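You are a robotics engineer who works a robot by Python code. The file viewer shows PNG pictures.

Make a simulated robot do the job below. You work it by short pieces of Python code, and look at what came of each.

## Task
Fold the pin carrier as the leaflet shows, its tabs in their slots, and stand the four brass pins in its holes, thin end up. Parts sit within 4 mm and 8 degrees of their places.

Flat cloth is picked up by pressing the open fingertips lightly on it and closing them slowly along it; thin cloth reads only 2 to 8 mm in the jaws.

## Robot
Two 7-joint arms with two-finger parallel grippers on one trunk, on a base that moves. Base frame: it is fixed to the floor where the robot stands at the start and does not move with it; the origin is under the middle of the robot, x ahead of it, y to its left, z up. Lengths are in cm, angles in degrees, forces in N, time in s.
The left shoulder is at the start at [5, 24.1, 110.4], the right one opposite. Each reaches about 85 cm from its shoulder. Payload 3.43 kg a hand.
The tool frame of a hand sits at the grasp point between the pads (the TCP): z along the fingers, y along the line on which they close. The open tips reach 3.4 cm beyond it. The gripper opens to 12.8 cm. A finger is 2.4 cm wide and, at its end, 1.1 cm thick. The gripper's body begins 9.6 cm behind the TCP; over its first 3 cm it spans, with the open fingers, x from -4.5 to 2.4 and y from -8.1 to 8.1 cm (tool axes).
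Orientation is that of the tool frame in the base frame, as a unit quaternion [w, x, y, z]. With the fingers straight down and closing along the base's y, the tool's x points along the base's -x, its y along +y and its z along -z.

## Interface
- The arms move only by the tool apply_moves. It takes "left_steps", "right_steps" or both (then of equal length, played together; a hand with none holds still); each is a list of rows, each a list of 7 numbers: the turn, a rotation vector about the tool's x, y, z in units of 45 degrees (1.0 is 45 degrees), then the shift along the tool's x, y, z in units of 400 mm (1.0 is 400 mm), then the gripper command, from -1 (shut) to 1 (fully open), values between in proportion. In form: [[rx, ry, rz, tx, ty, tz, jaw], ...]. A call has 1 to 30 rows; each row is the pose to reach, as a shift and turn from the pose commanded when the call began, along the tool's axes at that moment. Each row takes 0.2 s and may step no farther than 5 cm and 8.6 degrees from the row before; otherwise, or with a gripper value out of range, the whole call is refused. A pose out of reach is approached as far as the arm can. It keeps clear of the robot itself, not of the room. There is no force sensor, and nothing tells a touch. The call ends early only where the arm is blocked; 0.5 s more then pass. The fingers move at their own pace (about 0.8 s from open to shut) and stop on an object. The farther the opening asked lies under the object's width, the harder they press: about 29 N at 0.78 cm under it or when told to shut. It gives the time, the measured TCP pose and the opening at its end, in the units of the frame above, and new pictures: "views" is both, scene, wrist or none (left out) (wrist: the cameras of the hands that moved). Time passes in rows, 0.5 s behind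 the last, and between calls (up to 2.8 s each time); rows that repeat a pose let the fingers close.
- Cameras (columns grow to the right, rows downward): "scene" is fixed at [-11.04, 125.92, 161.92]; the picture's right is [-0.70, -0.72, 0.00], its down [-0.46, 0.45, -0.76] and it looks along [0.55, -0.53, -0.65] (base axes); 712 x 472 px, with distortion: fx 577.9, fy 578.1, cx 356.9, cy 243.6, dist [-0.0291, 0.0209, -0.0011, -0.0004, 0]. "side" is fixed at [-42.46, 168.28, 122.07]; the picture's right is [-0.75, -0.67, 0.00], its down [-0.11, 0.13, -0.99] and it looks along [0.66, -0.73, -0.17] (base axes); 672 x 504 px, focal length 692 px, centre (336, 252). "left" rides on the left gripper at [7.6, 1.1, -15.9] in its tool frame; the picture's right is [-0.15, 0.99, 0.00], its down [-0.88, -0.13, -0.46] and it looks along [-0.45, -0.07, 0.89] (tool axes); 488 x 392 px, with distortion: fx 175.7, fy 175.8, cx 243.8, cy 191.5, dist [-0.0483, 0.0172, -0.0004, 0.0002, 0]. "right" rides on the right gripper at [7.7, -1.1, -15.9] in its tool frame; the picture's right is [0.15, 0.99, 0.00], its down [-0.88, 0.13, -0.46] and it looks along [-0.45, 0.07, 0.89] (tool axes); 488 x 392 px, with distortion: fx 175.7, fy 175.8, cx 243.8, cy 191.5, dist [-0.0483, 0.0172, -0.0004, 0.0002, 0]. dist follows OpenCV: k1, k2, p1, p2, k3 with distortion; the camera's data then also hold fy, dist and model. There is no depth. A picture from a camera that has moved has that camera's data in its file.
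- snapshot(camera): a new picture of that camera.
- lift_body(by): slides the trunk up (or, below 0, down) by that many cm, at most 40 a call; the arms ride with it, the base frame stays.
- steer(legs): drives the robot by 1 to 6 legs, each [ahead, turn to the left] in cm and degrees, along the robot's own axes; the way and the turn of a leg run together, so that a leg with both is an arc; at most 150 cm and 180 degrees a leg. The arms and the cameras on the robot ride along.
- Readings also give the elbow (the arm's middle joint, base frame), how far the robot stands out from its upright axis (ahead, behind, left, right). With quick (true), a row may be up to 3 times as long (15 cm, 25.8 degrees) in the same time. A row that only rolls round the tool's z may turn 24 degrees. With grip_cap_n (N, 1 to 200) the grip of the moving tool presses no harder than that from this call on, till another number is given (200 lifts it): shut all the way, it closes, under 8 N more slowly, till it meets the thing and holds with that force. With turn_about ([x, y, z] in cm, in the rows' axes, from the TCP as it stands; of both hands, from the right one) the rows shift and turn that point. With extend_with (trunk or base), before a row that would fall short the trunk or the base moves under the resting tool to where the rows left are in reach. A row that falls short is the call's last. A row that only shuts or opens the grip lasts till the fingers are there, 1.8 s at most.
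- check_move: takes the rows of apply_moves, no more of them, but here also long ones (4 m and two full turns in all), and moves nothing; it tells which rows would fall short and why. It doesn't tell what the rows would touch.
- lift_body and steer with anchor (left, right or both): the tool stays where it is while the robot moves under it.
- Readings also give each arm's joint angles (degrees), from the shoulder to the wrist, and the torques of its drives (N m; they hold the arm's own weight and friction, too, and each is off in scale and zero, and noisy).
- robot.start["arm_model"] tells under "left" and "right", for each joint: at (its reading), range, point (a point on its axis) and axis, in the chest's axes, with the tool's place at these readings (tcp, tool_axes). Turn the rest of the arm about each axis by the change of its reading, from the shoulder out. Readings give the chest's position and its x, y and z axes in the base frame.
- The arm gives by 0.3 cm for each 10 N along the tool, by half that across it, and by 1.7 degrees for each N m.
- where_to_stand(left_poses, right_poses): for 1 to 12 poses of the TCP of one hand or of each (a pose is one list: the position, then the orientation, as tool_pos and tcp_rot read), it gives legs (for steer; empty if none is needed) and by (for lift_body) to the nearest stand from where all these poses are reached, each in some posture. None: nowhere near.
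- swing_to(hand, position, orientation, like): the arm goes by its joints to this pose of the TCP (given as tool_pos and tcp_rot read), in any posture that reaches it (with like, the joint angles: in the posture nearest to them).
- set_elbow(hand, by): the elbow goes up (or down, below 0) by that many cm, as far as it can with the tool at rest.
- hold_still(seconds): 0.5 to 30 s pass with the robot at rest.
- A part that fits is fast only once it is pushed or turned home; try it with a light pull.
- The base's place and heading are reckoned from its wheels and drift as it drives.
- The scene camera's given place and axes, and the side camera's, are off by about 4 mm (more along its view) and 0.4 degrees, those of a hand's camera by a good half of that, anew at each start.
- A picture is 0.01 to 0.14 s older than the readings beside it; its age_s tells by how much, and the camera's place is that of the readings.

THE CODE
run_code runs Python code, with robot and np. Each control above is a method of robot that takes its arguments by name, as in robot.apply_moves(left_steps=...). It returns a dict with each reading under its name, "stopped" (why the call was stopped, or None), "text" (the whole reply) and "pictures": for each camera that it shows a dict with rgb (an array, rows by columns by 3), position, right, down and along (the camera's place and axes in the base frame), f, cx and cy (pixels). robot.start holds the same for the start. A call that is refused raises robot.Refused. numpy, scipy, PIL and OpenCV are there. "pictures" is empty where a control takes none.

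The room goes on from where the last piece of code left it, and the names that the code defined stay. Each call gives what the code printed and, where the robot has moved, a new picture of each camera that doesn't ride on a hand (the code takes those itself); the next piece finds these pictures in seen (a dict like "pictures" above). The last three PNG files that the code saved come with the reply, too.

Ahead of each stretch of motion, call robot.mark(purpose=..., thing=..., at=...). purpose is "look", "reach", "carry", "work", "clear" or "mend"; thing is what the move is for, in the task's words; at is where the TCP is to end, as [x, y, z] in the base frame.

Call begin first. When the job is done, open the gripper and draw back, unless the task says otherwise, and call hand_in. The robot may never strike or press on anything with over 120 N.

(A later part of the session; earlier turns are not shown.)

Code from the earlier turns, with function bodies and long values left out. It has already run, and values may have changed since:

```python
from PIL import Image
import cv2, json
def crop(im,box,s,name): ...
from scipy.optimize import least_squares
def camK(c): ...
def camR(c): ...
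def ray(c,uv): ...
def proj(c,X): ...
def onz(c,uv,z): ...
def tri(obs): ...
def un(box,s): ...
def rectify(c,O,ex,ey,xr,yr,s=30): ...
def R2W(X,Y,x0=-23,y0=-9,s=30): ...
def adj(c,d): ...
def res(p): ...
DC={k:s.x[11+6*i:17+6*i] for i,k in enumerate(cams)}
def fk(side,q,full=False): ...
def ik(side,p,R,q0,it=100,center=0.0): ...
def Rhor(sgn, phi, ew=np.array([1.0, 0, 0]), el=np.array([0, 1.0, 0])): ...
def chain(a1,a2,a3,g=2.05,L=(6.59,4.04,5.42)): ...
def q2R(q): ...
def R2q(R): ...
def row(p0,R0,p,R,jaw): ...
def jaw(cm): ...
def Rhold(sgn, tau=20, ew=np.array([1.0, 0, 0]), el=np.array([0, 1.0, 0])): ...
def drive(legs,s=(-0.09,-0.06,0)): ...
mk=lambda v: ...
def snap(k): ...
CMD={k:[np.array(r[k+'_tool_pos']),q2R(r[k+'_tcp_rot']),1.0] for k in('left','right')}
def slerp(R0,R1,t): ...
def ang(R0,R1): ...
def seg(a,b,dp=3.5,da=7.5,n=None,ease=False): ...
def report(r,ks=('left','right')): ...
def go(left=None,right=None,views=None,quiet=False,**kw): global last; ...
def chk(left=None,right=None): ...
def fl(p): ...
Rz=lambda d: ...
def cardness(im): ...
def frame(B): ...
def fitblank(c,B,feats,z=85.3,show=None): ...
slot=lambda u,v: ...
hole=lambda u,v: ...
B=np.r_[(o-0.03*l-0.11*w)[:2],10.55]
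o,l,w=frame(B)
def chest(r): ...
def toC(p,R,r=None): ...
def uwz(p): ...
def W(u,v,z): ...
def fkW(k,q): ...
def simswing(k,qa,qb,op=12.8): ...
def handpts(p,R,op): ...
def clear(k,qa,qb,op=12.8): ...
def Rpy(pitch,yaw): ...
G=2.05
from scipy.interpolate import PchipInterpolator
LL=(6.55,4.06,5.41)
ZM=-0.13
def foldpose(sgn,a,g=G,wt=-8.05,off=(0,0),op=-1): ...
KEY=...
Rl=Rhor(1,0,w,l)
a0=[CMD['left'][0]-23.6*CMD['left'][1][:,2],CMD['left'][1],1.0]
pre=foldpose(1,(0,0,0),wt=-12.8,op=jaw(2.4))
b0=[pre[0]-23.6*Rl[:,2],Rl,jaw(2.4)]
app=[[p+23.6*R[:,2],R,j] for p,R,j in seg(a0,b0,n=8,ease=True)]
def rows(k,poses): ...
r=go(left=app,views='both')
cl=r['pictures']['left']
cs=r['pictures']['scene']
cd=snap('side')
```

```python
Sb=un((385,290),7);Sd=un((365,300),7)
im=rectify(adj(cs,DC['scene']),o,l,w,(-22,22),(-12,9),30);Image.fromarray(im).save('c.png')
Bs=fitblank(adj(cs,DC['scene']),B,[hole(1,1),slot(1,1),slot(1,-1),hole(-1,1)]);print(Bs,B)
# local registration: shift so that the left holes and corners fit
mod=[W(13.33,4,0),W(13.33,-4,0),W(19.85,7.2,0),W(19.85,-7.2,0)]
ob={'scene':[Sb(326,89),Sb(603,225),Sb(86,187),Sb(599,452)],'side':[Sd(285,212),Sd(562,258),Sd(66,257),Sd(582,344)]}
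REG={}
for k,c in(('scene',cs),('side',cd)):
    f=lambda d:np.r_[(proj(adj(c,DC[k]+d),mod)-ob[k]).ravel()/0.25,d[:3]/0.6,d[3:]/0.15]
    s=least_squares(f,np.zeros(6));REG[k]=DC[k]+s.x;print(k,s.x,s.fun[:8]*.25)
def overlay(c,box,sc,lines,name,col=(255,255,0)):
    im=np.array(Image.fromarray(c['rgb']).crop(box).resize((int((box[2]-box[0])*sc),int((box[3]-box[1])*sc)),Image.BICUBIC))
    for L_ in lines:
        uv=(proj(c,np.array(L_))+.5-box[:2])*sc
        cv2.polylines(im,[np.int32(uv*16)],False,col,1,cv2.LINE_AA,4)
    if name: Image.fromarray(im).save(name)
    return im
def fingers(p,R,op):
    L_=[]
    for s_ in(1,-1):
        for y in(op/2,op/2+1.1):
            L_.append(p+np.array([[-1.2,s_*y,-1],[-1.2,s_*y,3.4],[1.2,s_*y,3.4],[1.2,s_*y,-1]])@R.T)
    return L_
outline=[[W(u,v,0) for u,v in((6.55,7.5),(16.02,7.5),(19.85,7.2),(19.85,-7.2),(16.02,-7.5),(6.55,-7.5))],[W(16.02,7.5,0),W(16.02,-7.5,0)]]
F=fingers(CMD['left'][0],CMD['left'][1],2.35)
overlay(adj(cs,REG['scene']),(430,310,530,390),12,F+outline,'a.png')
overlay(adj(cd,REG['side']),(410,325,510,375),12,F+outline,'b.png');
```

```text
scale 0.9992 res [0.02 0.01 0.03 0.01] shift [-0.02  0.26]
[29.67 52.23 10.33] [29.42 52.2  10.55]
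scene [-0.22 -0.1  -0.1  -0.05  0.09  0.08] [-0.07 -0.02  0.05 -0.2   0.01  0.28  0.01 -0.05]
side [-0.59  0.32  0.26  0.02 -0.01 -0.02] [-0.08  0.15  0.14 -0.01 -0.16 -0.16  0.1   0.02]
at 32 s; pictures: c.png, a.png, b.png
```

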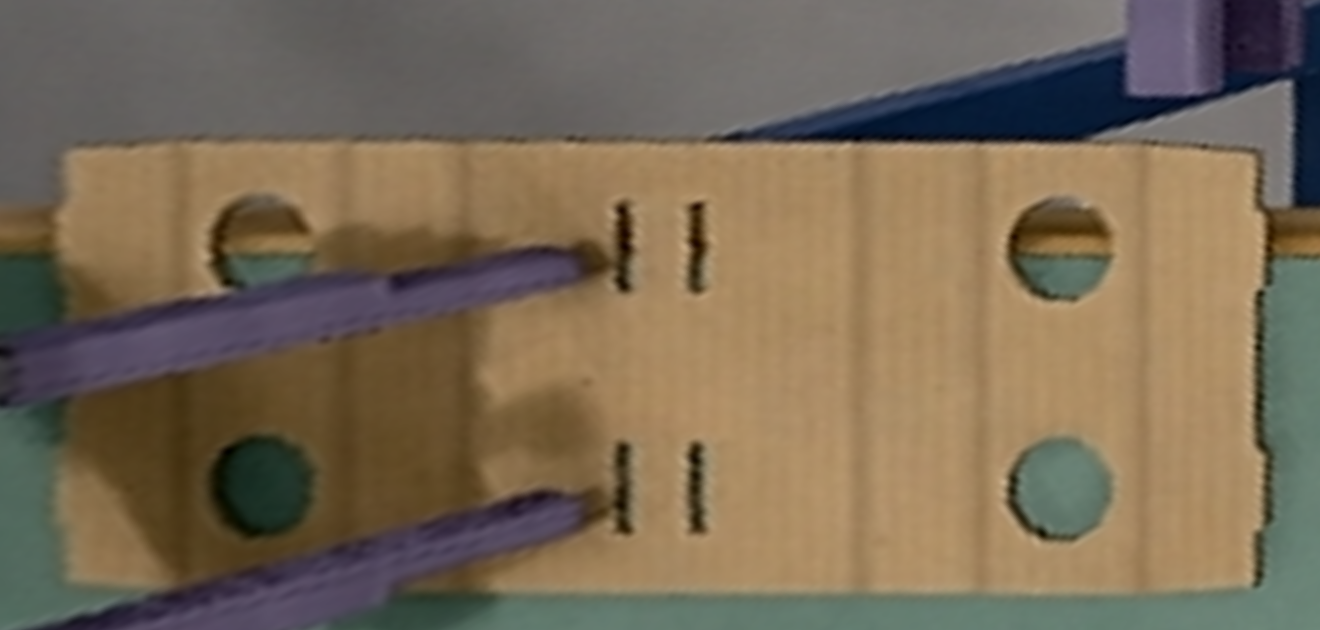

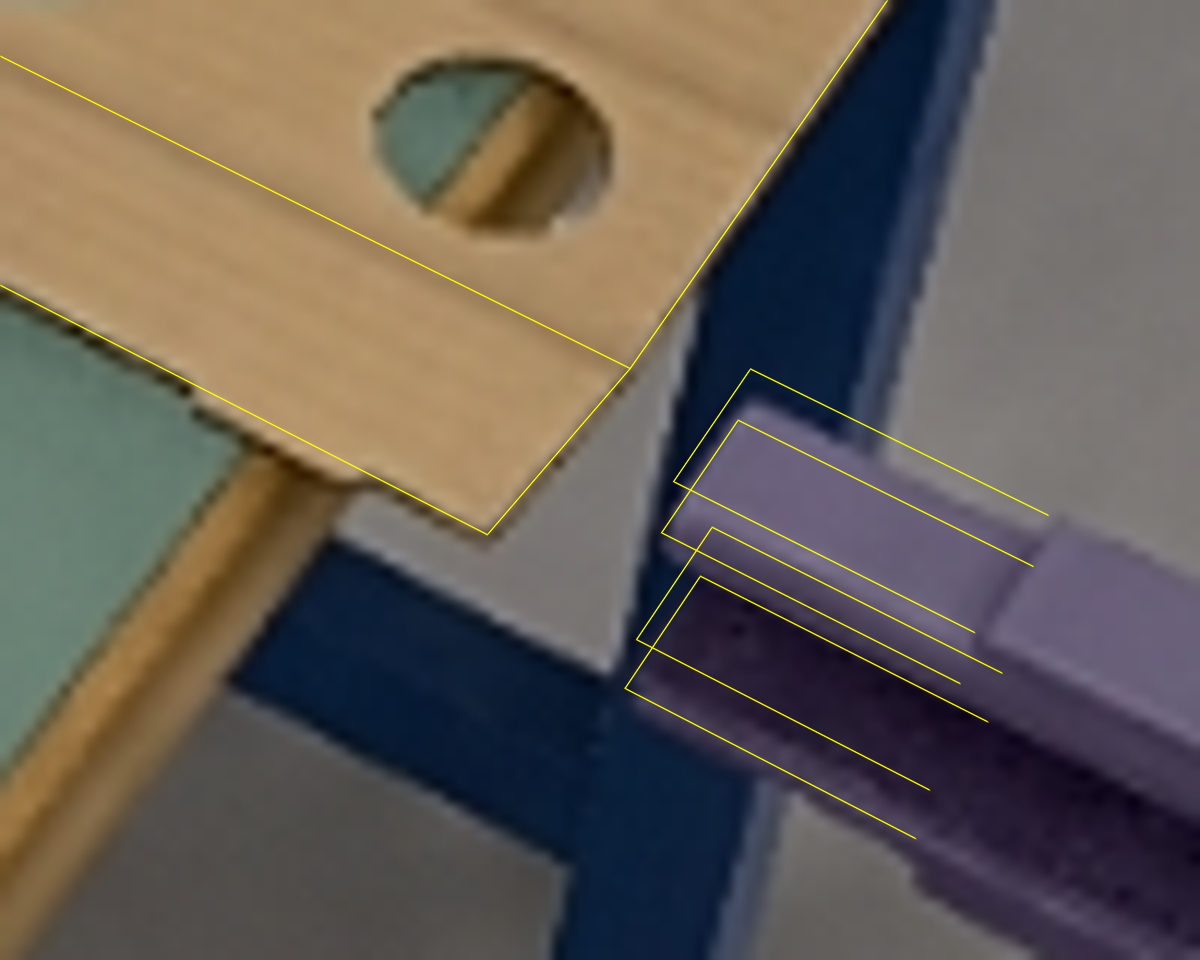

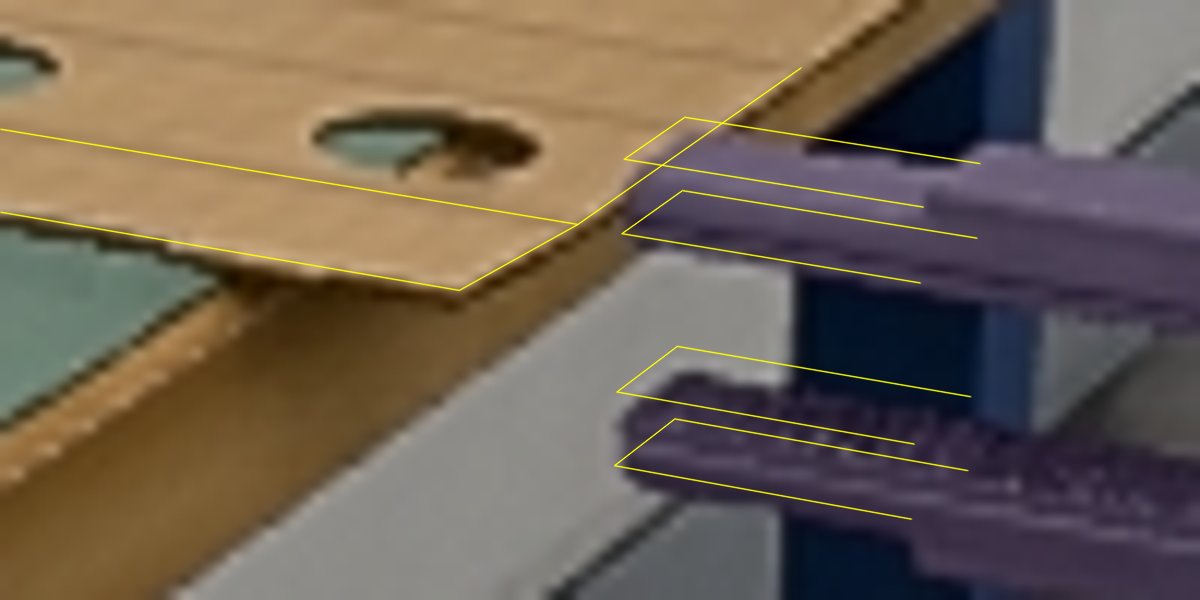

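```python
OFF={1:np.array([-0.27,0.13,0.18]),-1:np.zeros(3)}
def foldpose(sgn,a,g=None,wt=-8.05,off=(0,0),op=-1):
    u,z=chain(*a,g=g or G,L=LL)
    return [W(*(np.array([sgn*(u+off[0]),wt,z+ZM+off[1]])+OFF[sgn])),Rhor(sgn,sum(a),w,l),op]
gp=foldpose(1,(0,0,0),op=jaw(1.4))
ps=seg(CMD['left'],gp,n=4,ease=True)
r=go(left=ps+[[gp[0],gp[1],-1]]*2,views='both')
cl=r['pictures']['left'];cs=r['pictures']['scene'];cr=snap('right');cd=snap('side')
F=fingers(CMD['left'][0]-(W(*OFF[1])-o),CMD['left'][1],0.27)
overlay(adj(cs,REG['scene']),(420,305,520,385),12,F+outline,'a.png')
overlay(adj(cd,REG['side']),(400,325,500,375),12,F+outline,'b.png');
crop(cl['rgb'],(120,60,370,260),5,'c.png')
```

```text
left pos [18.29 68.37 85.44] err(u,w,z) [ 0.13 -0.06  0.09] rot err [-0.11 -0.01 -0.11] open 0.19 
   q [-28.3, 7.3, -15.0, 128.7, -62.4, -19.3, 150.1] tq [1.75, -0.03, -1.86, 7.19, -0.37, 0.72, 0.11]
right pos [30.76 48.18 88.91] err(u,w,z) [ 0.27 -0.02  0.52] rot err [-0.07  0.28  0.04] open 6.89 
   q [96.8, 22.9, -99.5, 78.6, -70.0, 68.2, -38.5] tq [12.13, -0.88, 2.99, -0.74, -0.27, 0.09, -0.09]
t 34.4 stopped None chest [-21.87, 41.75, 110.42]
at 34 s; pictures: scene, side, a.png, b.png, c.png
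```

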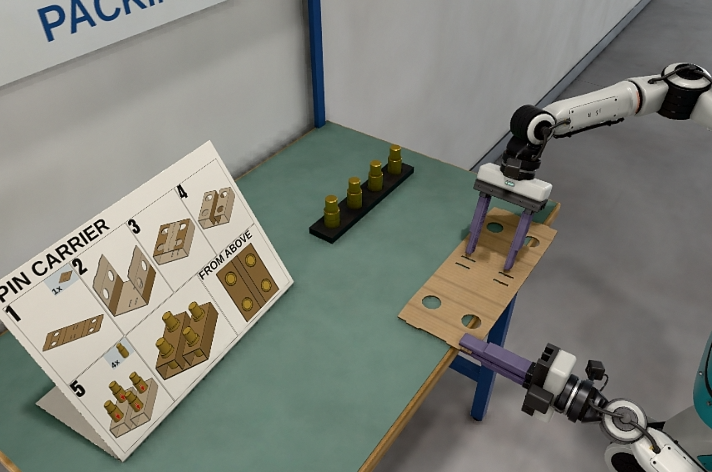

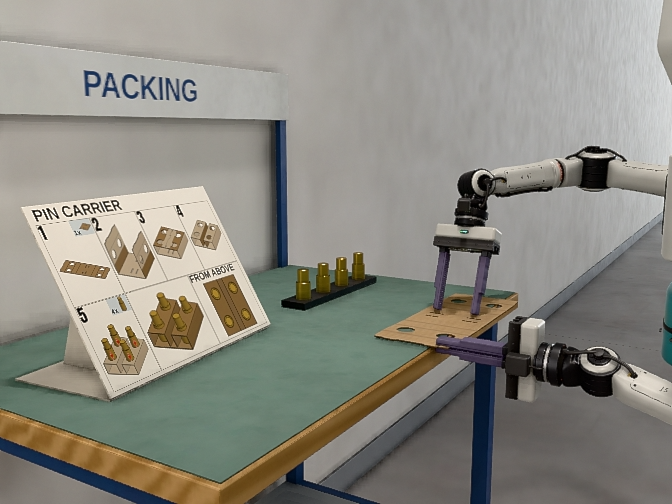

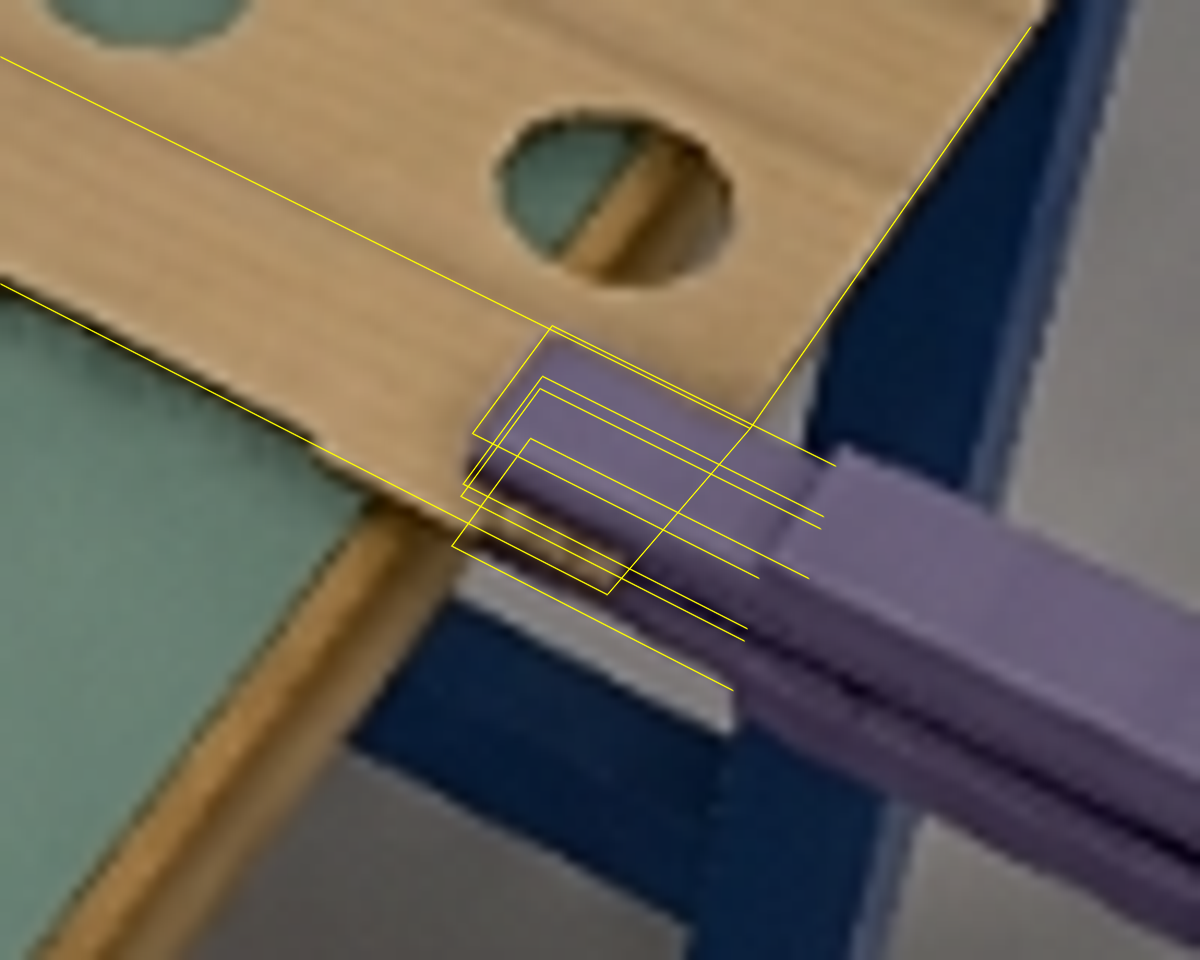

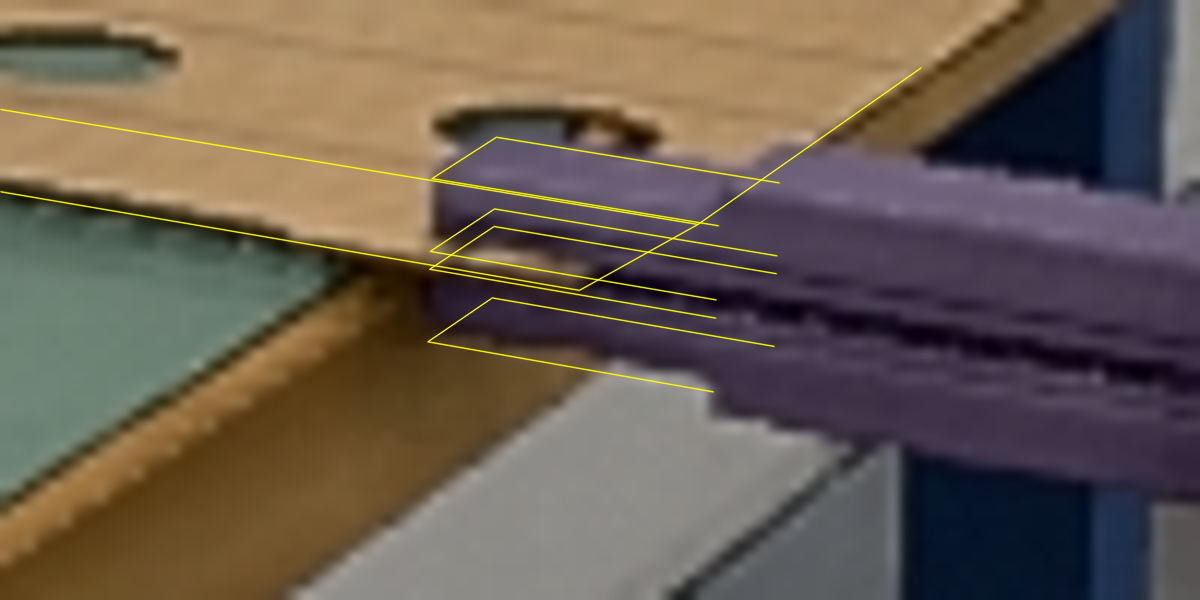

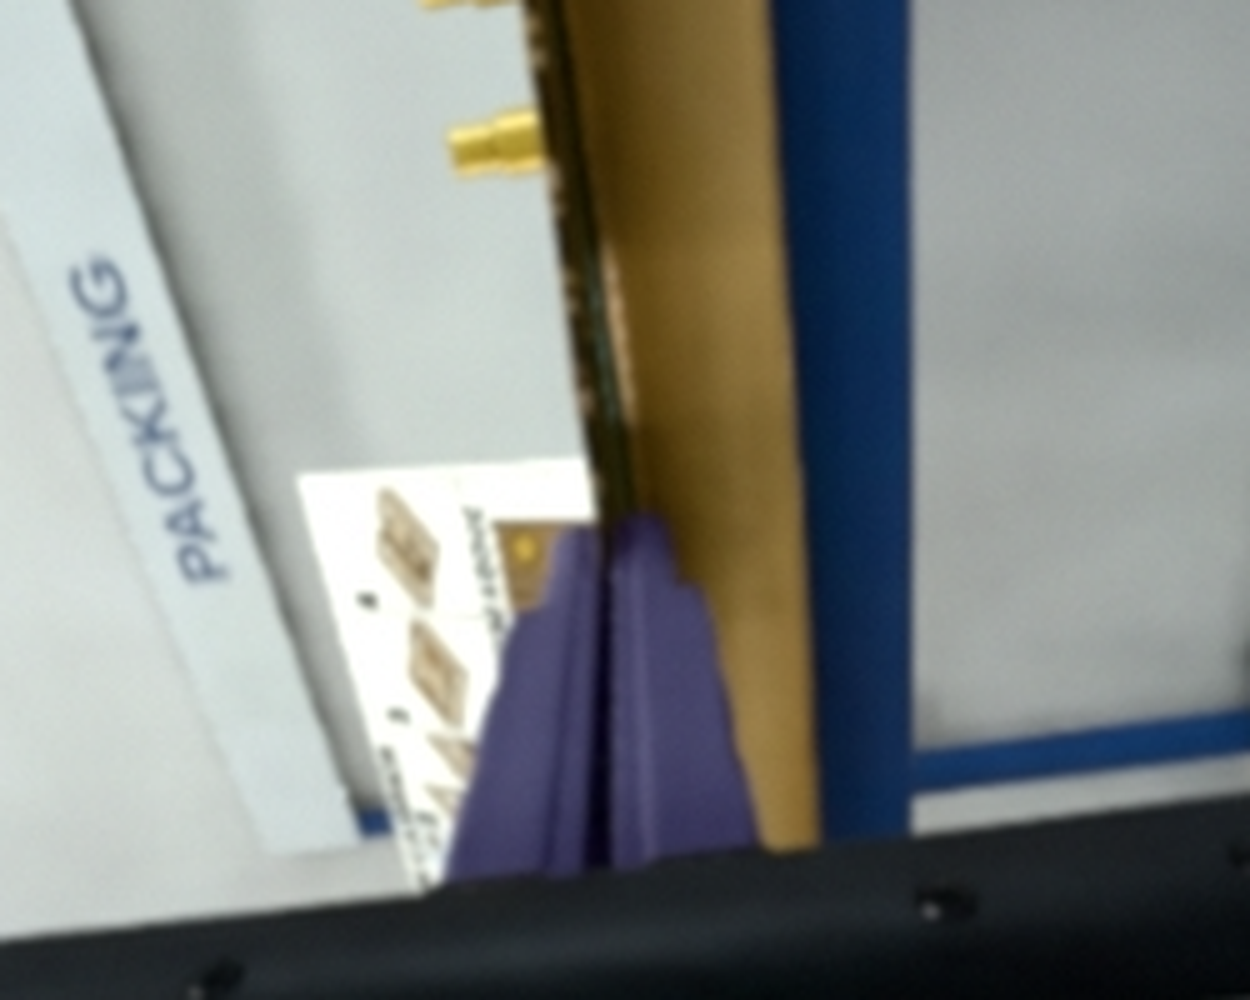

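```python
G=2.17;OFF[1]=np.array([-0.39,0.13,0.06])
def mkpath(KEY,sgn,i0=0,dp=0.9,da=7.6,**kw):
    t=np.arange(len(KEY));f=PchipInterpolator(t,KEY)
    ts=np.linspace(0,len(KEY)-1,2000);A=f(ts)
    Pp=np.array([chain(*a,g=G,L=LL) for a in A]);ds=np.maximum(np.linalg.norm(np.diff(Pp,axis=0),axis=1)/dp,np.abs(np.diff(A.sum(1)))/da)
    s_=np.r_[0,np.cumsum(ds)];n=int(np.ceil(s_[-1]))
    return f(np.interp(np.arange(1,n+1)/n*s_[-1],s_,ts))
KEY=np.array([(0,0,0),(6,12,4),(22,30,14),(55,40,40),(85,40,75),(102,42,106),(90,66,106),(69,101,100),(78,91,98),(88,84,98)],float)
AP=mkpath(KEY,1)
def tip(a): return chain(*a,g=4.13,L=LL)
for i,a in enumerate(AP): print(i,a.round(0),chain(*a,g=G,L=LL),tip(a))
n1=15
robot.mark(purpose='work',thing='left side of the pin carrier',at=fl(foldpose(1,(90,90,90))[0]))
r=go(left=[foldpose(1,a) for a in AP[:n1]],views='both')
def chainlines(sgn,a,ws=(-7.5,7.5)):
    t=np.radians(np.cumsum(a));pts_=[np.array([0,0.]),np.array([LL[0],0])]
    for L_,ti in zip((LL[1],LL[2],3.83),t): pts_.append(pts_[-1]+L_*np.array([np.cos(ti),np.sin(ti)]))
    return [[W(sgn*u,v,z+ZM) for u,z in pts_] for v in ws]
cl=r['pictures']['left'];cs=r['pictures']['scene'];cr=snap('right');cd=snap('side')
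CL=chainlines(1,AP[n1-1])
overlay(adj(cs,REG['scene']),(390,220,560,370),7,CL,'a.png')
overlay(adj(cd,REG['side']),(370,260,530,370),8,CL,'b.png');
overlay(cr,(100,0,388,250),4,CL,'c.png');
```

```text
0 [1. 4. 1.] [18.15  0.9 ] [20.09  1.12]
1 [3. 8. 2.] [18.02  1.78] [19.93  2.24]
2 [ 5. 11.  4.] [17.82  2.66] [19.66  3.33]
3 [ 7. 14.  5.] [17.54  3.51] [19.29  4.39]
4 [10. 17.  6.] [17.18  4.33] [18.82  5.41]
5 [12. 20.  8.] [16.76  5.12] [18.26  6.38]
6 [14. 23.  9.] [16.27  5.87] [17.62  7.29]
7 [17. 26. 11.] [15.71  6.57] [16.89  8.14]
8 [19. 28. 12.] [15.11  7.23] [16.09  8.93]
9 [22. 30. 14.] [14.44  7.84] [15.22  9.64]
10 [25. 32. 16.] [13.74  8.39] [14.28 10.27]
11 [29. 33. 19.] [12.99  8.88] [13.3  10.81]
12 [32. 35. 21.] [12.2  9.3] [12.26 11.26]
13 [36. 36. 24.] [11.37  9.65] [11.19 11.6 ]
14 [39. 37. 26.] [10.52  9.93] [10.09 11.84]
15 [43. 38. 29.] [ 9.65 10.13] [ 8.97 11.97]
16 [46. 39. 32.] [ 8.78 10.25] [ 7.86 11.99]
17 [50. 40. 36.] [ 7.92 10.3 ] [ 6.79 11.89]
18 [54. 40. 39.] [ 7.09 10.27] [ 5.76 11.7 ]
19 [58. 40. 43.] [ 6.31 10.18] [ 4.8  11.42]
20 [62. 40. 47.] [ 5.56 10.02] [ 3.9  11.06]
21 [65. 40. 50.] [4.86 9.8 ] [ 3.07 10.61]
22 [69. 40. 54.] [4.2  9.53] [ 2.32 10.1 ]
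23 [72. 40. 58.] [3.58 9.22] [1.65 9.54]
24 [76. 40. 63.] [3.03 8.87] [1.07 8.93]
25 [79. 40. 67.] [2.53 8.49] [0.58 8.29]
26 [82. 40. 71.] [2.09 8.09] [0.18 7.63]
27 [85. 40. 76.] [1.71 7.68] [-0.11  6.97]
28 [88. 40. 80.] [1.41 7.26] [-0.31  6.32]
29 [91. 40. 85.] [1.17 6.85] [-0.42  5.69]
30 [94. 40. 90.] [0.97 6.45] [-0.45  5.09]
31 [96. 41. 95.] [0.82 6.05] [-0.41  4.52]
32 [99. 41. 99.] [0.7  5.67] [-0.31  3.99]
33 [101.  41. 104.] [0.62 5.3 ] [-0.16  3.5 ]
34 [ 99.  49. 106.] [0.75 4.79] [0.21 2.91]
35 [ 90.  65. 106.] [1.27 4.15] [0.99 2.21]
36 [ 81.  81. 104.] [1.89 3.49] [1.77 1.54]
37 [ 72.  96. 102.] [2.48 2.82] [2.47 0.86]
38 [75. 94. 98.] [2.18 2.79] [2.09 0.83]
39 [88. 84. 98.] [1.33 2.64] [1.33 0.68]
left pos [19.62 60.68 95.15] err(u,w,z) [-0.   -0.16 -0.01] rot err [-0.17 -0.27  0.04] open 0.19 
   q [2.4, 21.9, -49.9, 138.4, -56.0, -66.3, 43.0] tq [4.61, 0.46, 2.07, 5.47, -0.86, 0.39, -0.16]
right pos [30.78 48.16 88.91] err(u,w,z) [ 0.25 -0.01  0.52] rot err [-0.07  0.28  0.04] open 6.89 
   q [96.9, 22.9, -99.6, 78.6, -70.0, 68.3, -38.4] tq [12.07, -0.33, 2.78, -0.58, -0.24, -0.03, -0.14]
t 37.9 stopped None chest [-21.87, 41.73, 110.41]
at 38 s; pictures: scene, side, a.png, b.png, c.png
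```

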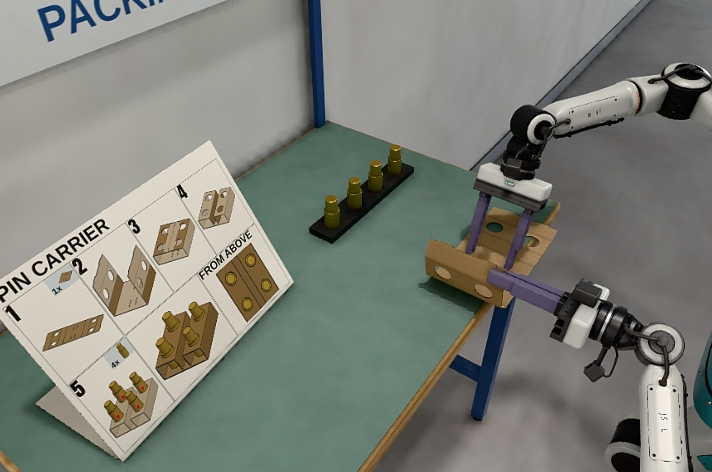

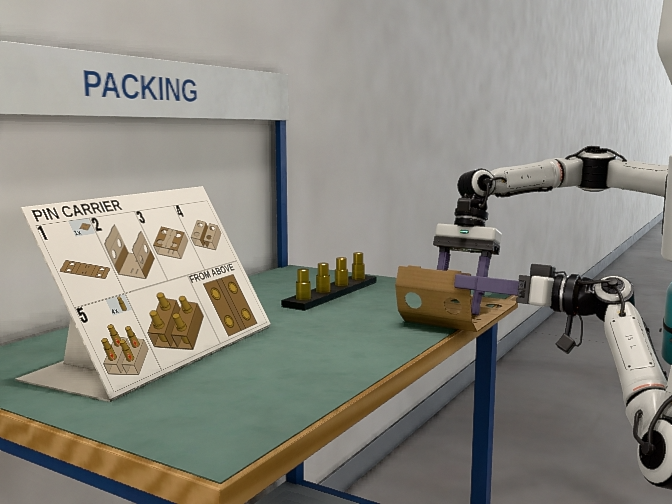

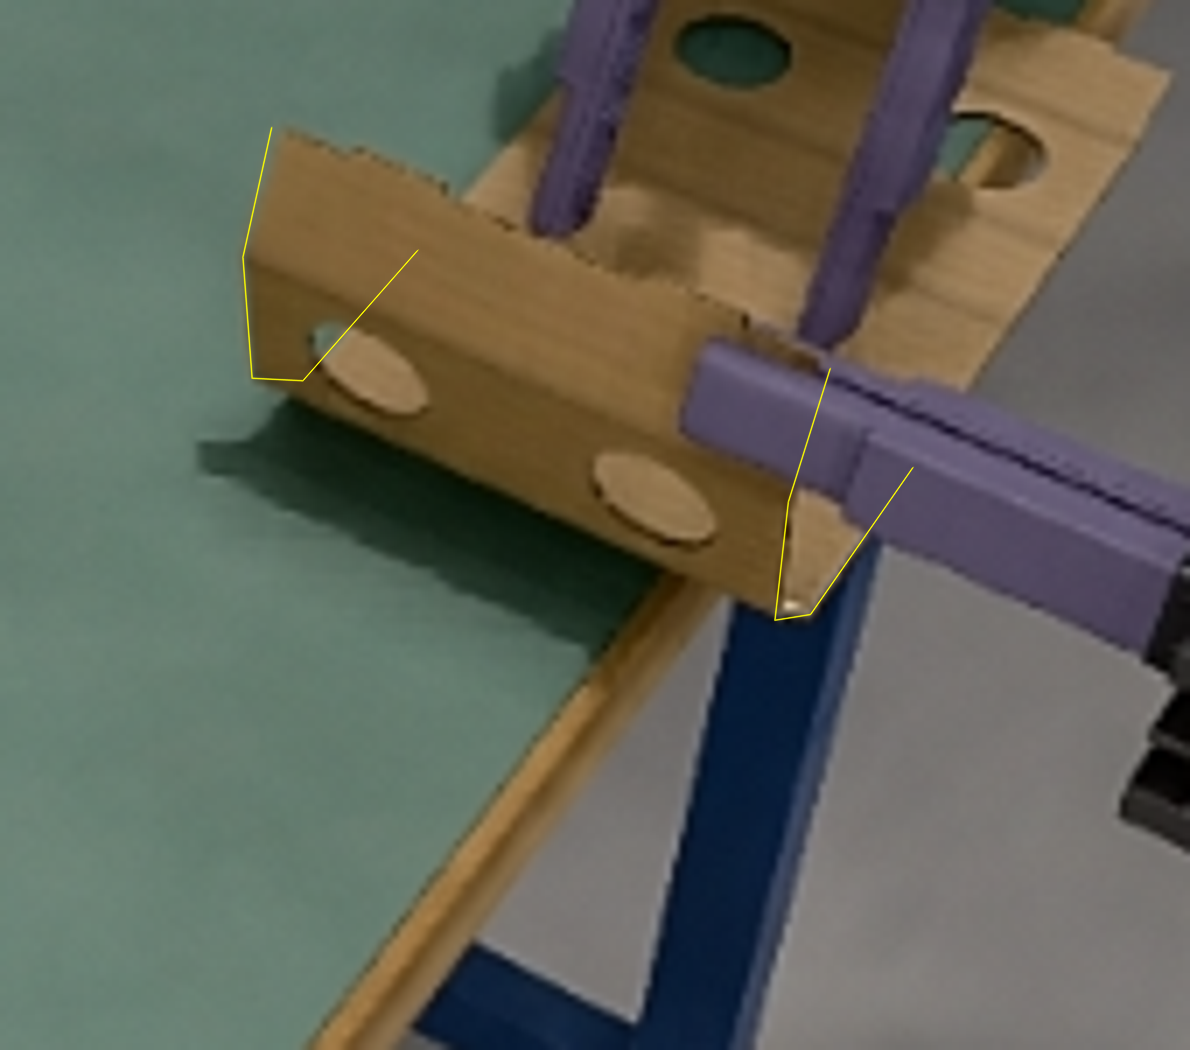

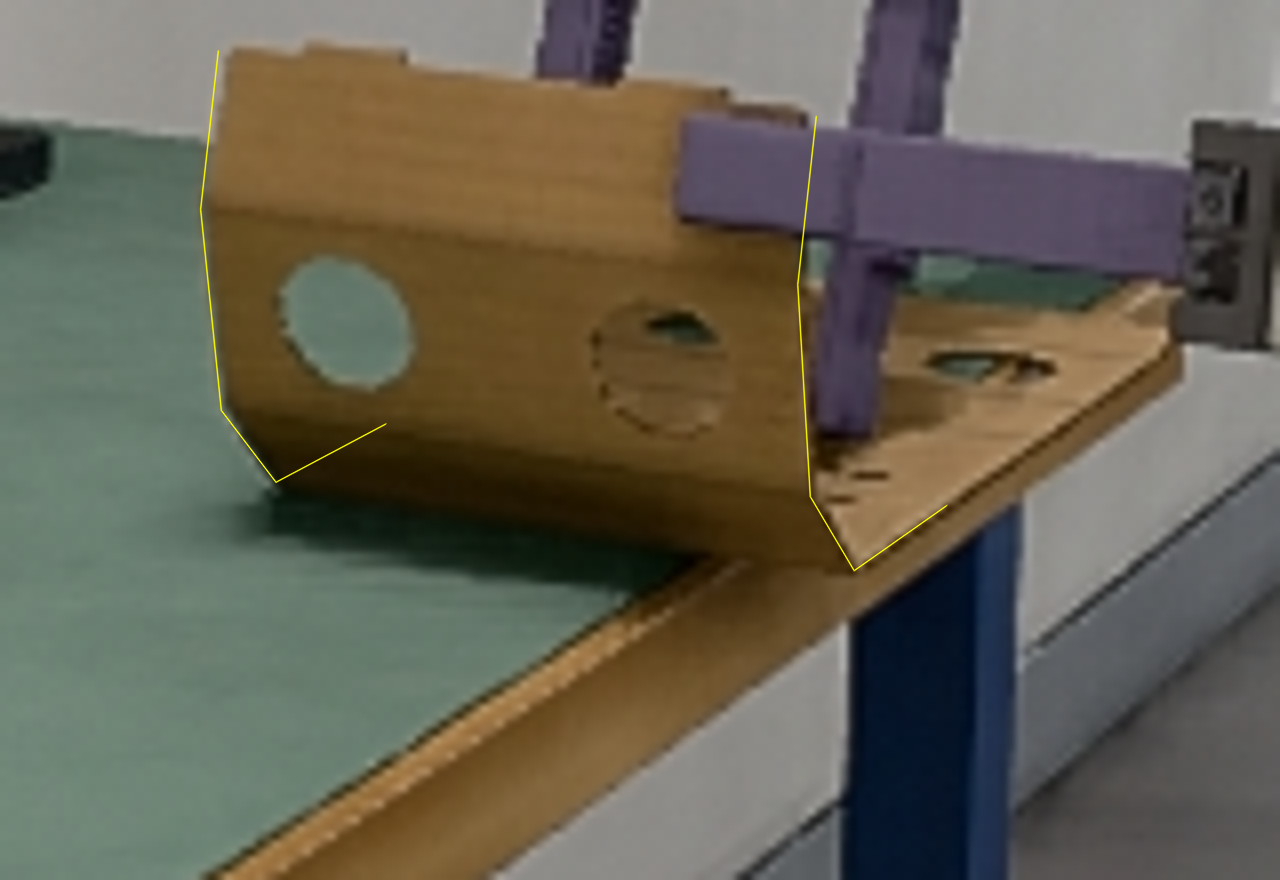

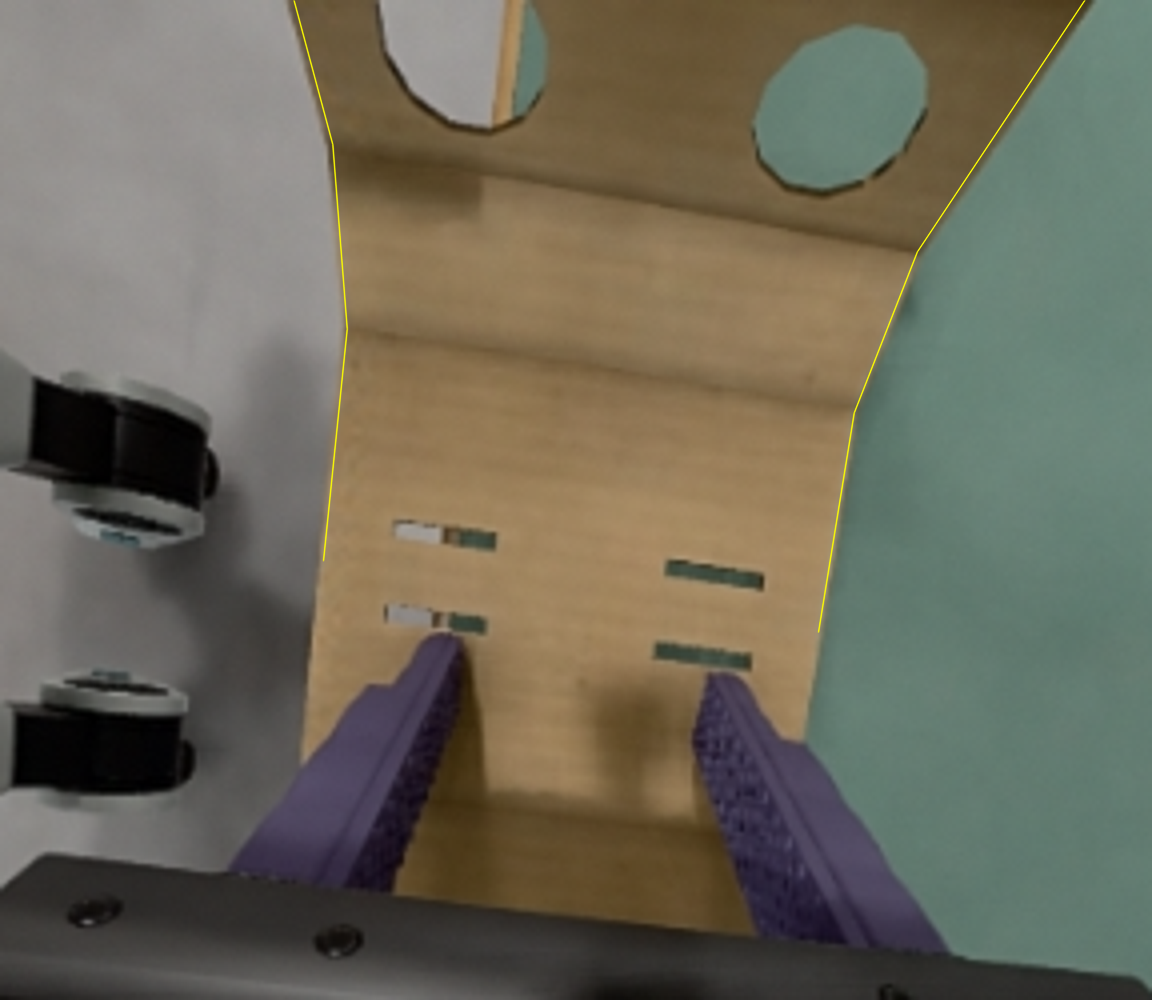

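```python
def solve3(u,z,tot,a0=(88,85)):
    s=least_squares(lambda a:tip((a[0],a[1],tot-a[0]-a[1]))-[u,z],a0);return np.array([s.x[0],s.x[1],tot-s.x.sum()])
hov=solve3(1.22,0.6,270);print(hov)
rest=list(AP[n1:34])+[np.array(a,float) for a in[(103,43,106),(97,53,106),(89,67,106),(80,83,104),(72,96,102),(68,102,100),(72,98,99),(80,91,99)]]+[hov]
r=go(left=[foldpose(1,a) for a in rest],views='both')
cl=r['pictures']['left'];cs=r['pictures']['scene'];cr=snap('right');cd=snap('side')
CL=chainlines(1,hov)
overlay(adj(cs,REG['scene']),(410,220,560,340),8,CL,'a.png')
crop(cl['rgb'],(150,60,350,240),6,'b.png')
crop(cr['rgb'],(165,70,325,190),8,'c.png')
```

```text
[89.46 83.42 97.12]
left pos [21.39 51.5  87.96] err(u,w,z) [-0.05 -0.1   0.17] rot err [-0.    0.   -0.16] open 0.19 
   q [31.1, 18.1, -86.3, 116.9, -57.6, -92.0, -99.3] tq [8.15, -1.77, 4.07, 5.28, -1.3, 0.18, -0.04]
right pos [30.8  48.16 88.91] err(u,w,z) [0.24 0.01 0.52] rot err [-0.12  0.34 -0.22] open 6.89 
   q [96.9, 22.9, -99.5, 78.6, -70.0, 68.2, -38.3] tq [12.17, -0.14, 3.31, 0.59, -0.24, 0.1, -0.16]
t 44.8 stopped None chest [-21.97, 41.65, 110.31]
at 45 s; pictures: scene, side, a.png, b.png, c.png
```

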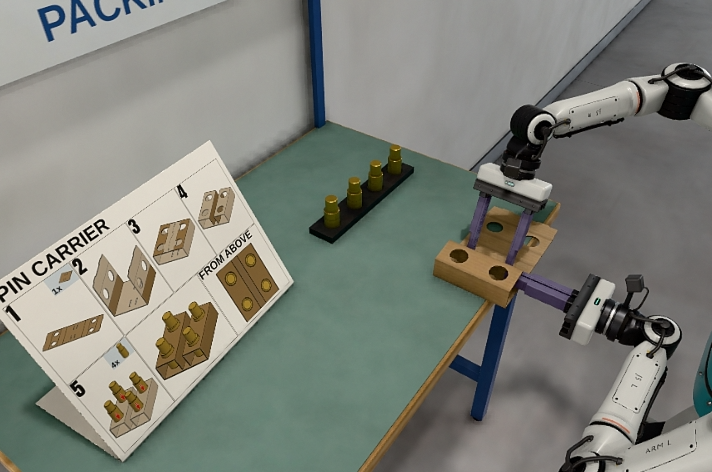

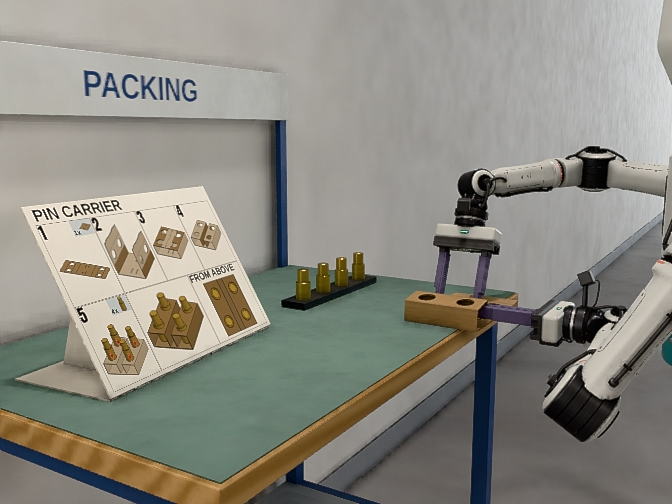

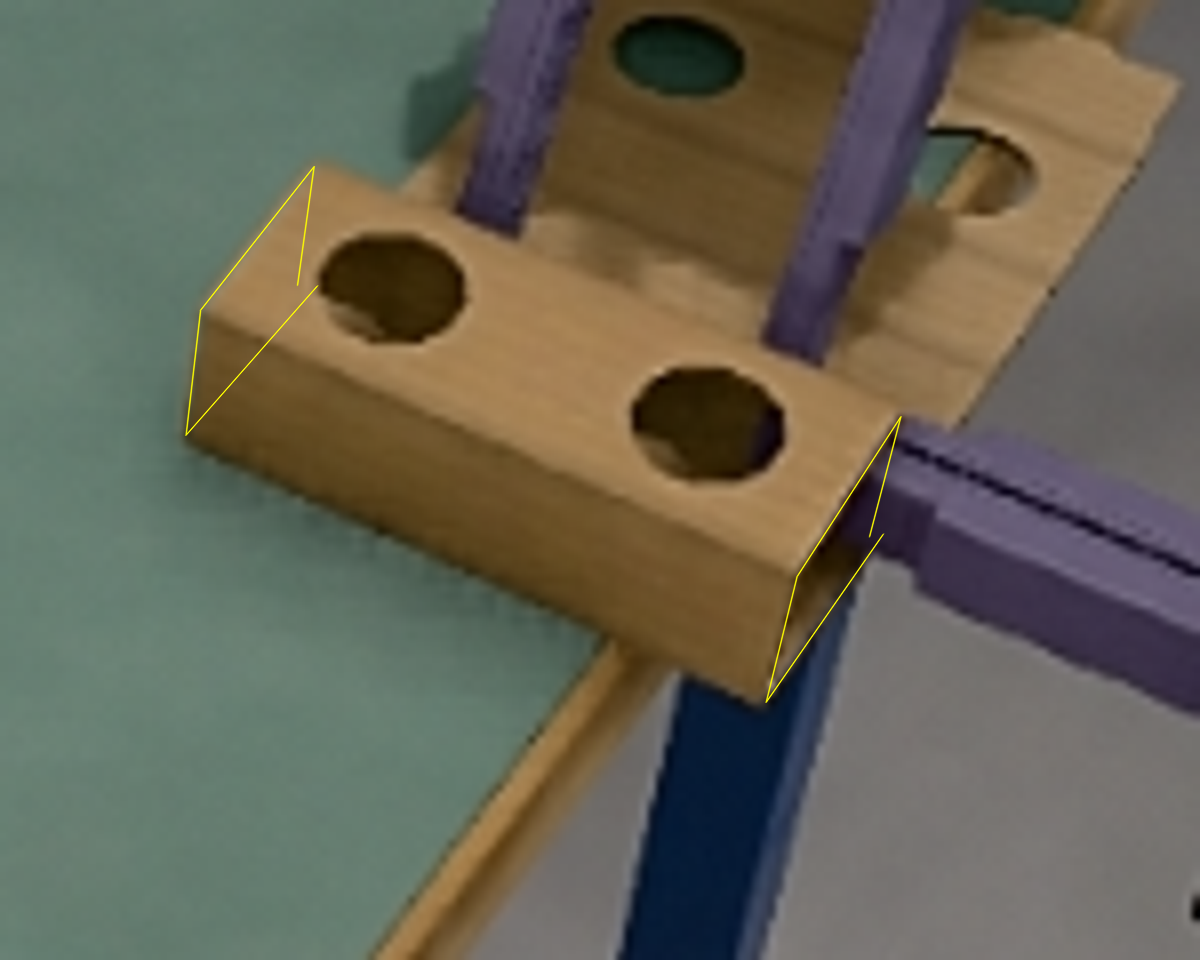

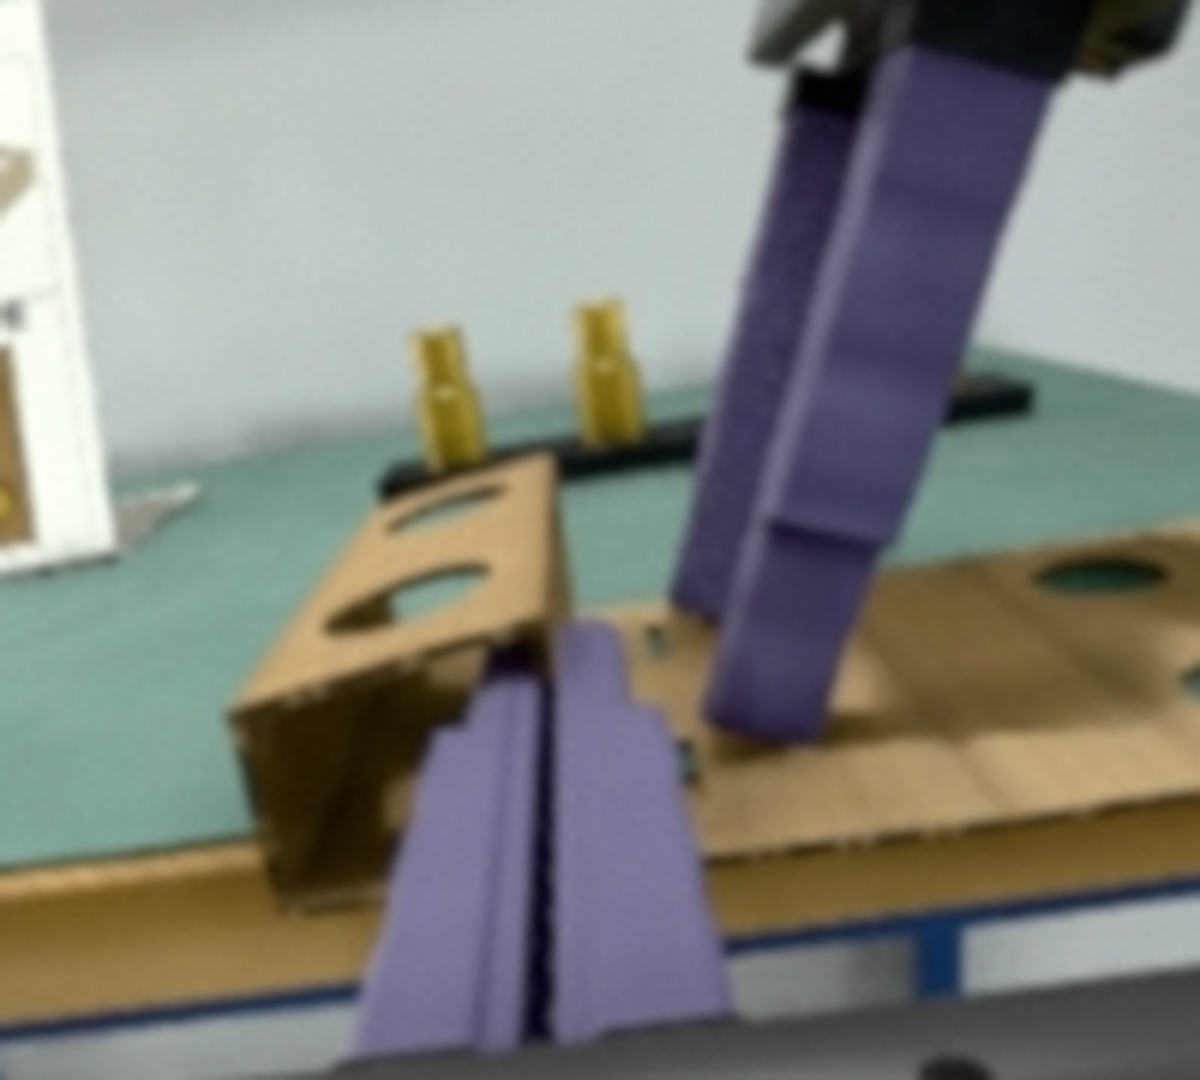

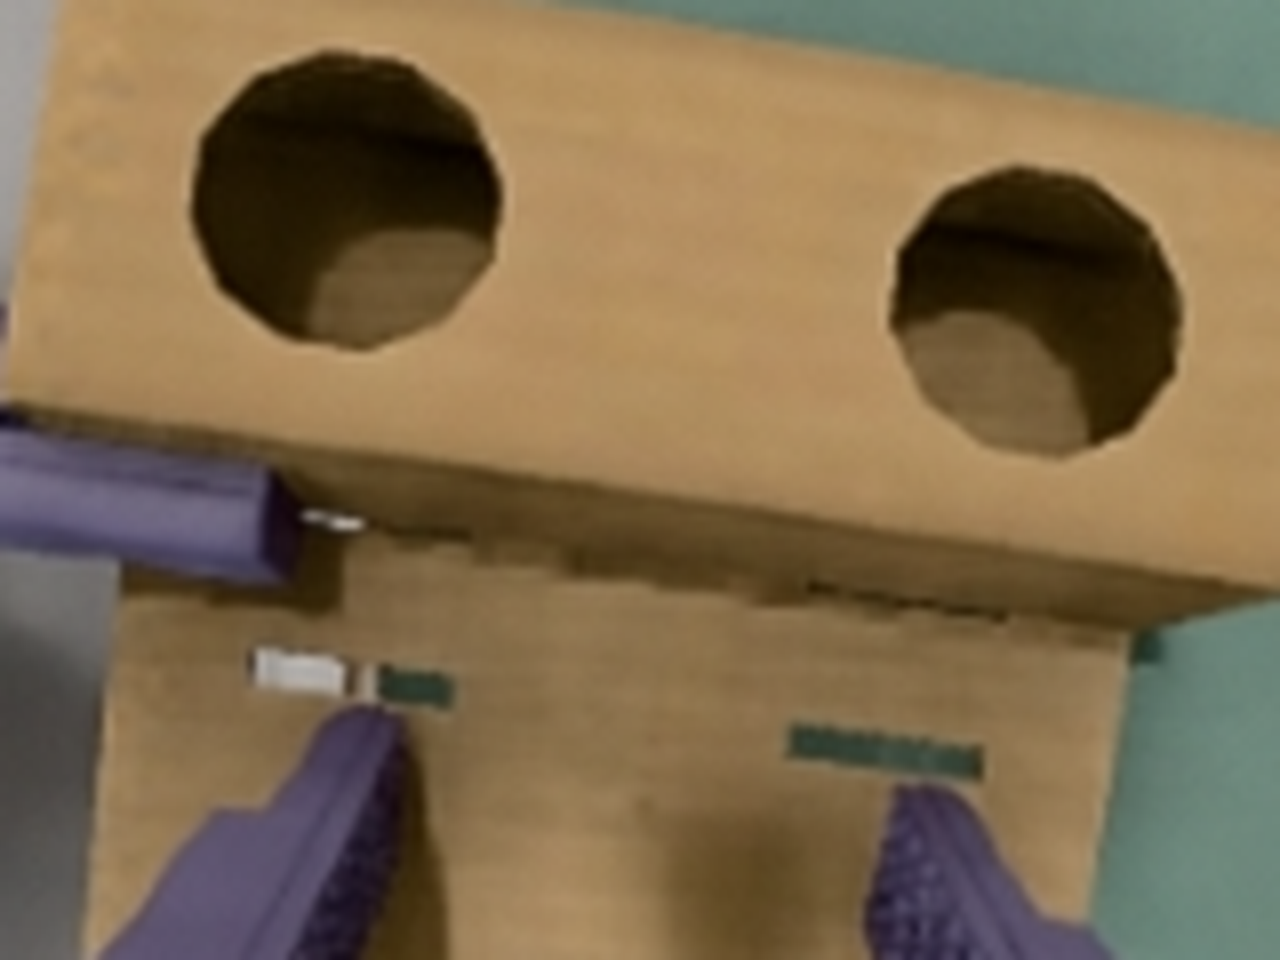

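```python
def slotview(c,name,sgn=1,ur=(-2.5,4)):
    im=rectify(c,o,w,l*sgn,(-9,9),ur,75)
    Image.fromarray(np.clip(im.astype(float)*1.5,0,255).astype(np.uint8)).save(name)
slotview(cr,'a.png')
print('cam',uwz(cr['position']))
for ws in((-4.9,-4.3),(3.0,4.0),(4.0,5.2),(-1,1)):
    im=rectify(cr,o,l,w,(-1.8,2.8),ws,20).astype(float).mean(0)
    print(ws);print(np.round(im[:,0]).astype(int).tolist())
```

```text
cam [-2.63 -0.71 21.23]
(-4.9, -4.3)
[122, 122, 122, 122, 128, 139, 154, 169, 178, 179, 176, 176, 178, 181, 182, 169, 144, 120, 110, 113, 115, 116, 116, 116, 114, 109, 103, 94, 83, 72, 63, 58, 55, 54, 54, 53, 53, 52, 51, 50, 50, 50, 50, 50, 49, 48, 47, 47, 46, 43, 41, 39, 42, 61, 93, 121, 121, 95, 66, 53, 51, 54, 58, 62, 67, 73, 81, 88, 94, 95, 96, 95, 94, 95, 98, 108, 124, 140, 152, 159, 163, 164, 165, 167, 169, 170, 171, 172, 173, 174, 174, 175]
(3.0, 4.0)
[127, 129, 130, 130, 125, 110, 89, 69, 57, 52, 50, 51, 52, 54, 62, 77, 96, 115, 129, 136, 138, 137, 137, 136, 135, 134, 134, 134, 134, 133, 133, 134, 135, 136, 137, 136, 133, 130, 128, 127, 127, 128, 130, 132, 133, 134, 135, 134, 128, 119, 110, 102, 94, 85, 76, 68, 66, 72, 81, 87, 90, 90, 91, 92, 95, 97, 98, 100, 102, 103, 103, 102, 99, 98, 100, 109, 123, 138, 148, 155, 158, 160, 162, 164, 167, 169, 170, 171, 171, 171, 172, 172]
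(4.0, 5.2)
[77, 83, 93, 103, 109, 104, 92, 79, 68, 62, 60, 59, 60, 64, 69, 80, 97, 114, 129, 135, 137, 137, 137, 136, 135, 133, 132, 131, 131, 132, 133, 134, 134, 134, 134, 134, 133, 131, 130, 128, 128, 128, 129, 130, 130, 128, 126, 122, 119, 117, 114, 112, 111, 105, 89, 71, 62, 68, 79, 86, 89, 90, 92, 95, 97, 99, 101, 103, 104, 104, 104, 104, 103, 101, 101, 106, 118, 131, 143, 151, 156, 159, 160, 162, 164, 166, 167, 168, 169, 170, 171, 172]
(-1, 1)
[139, 140, 140, 139, 139, 139, 139, 139, 140, 140, 139, 139, 139, 139, 140, 142, 143, 144, 143, 143, 142, 141, 141, 141, 140, 139, 139, 139, 139, 140, 141, 141, 142, 142, 142, 143, 143, 142, 142, 141, 141, 141, 142, 142, 144, 145, 144, 141, 133, 120, 105, 92, 83, 79, 77, 77, 76, 76, 77, 78, 81, 83, 86, 88, 89, 91, 93, 96, 97, 98, 98, 99, 98, 96, 97, 104, 116, 132, 146, 156, 160, 162, 164, 165, 166, 168, 169, 170, 170, 171, 172, 172]
at 45 s; pictures: a.png
```

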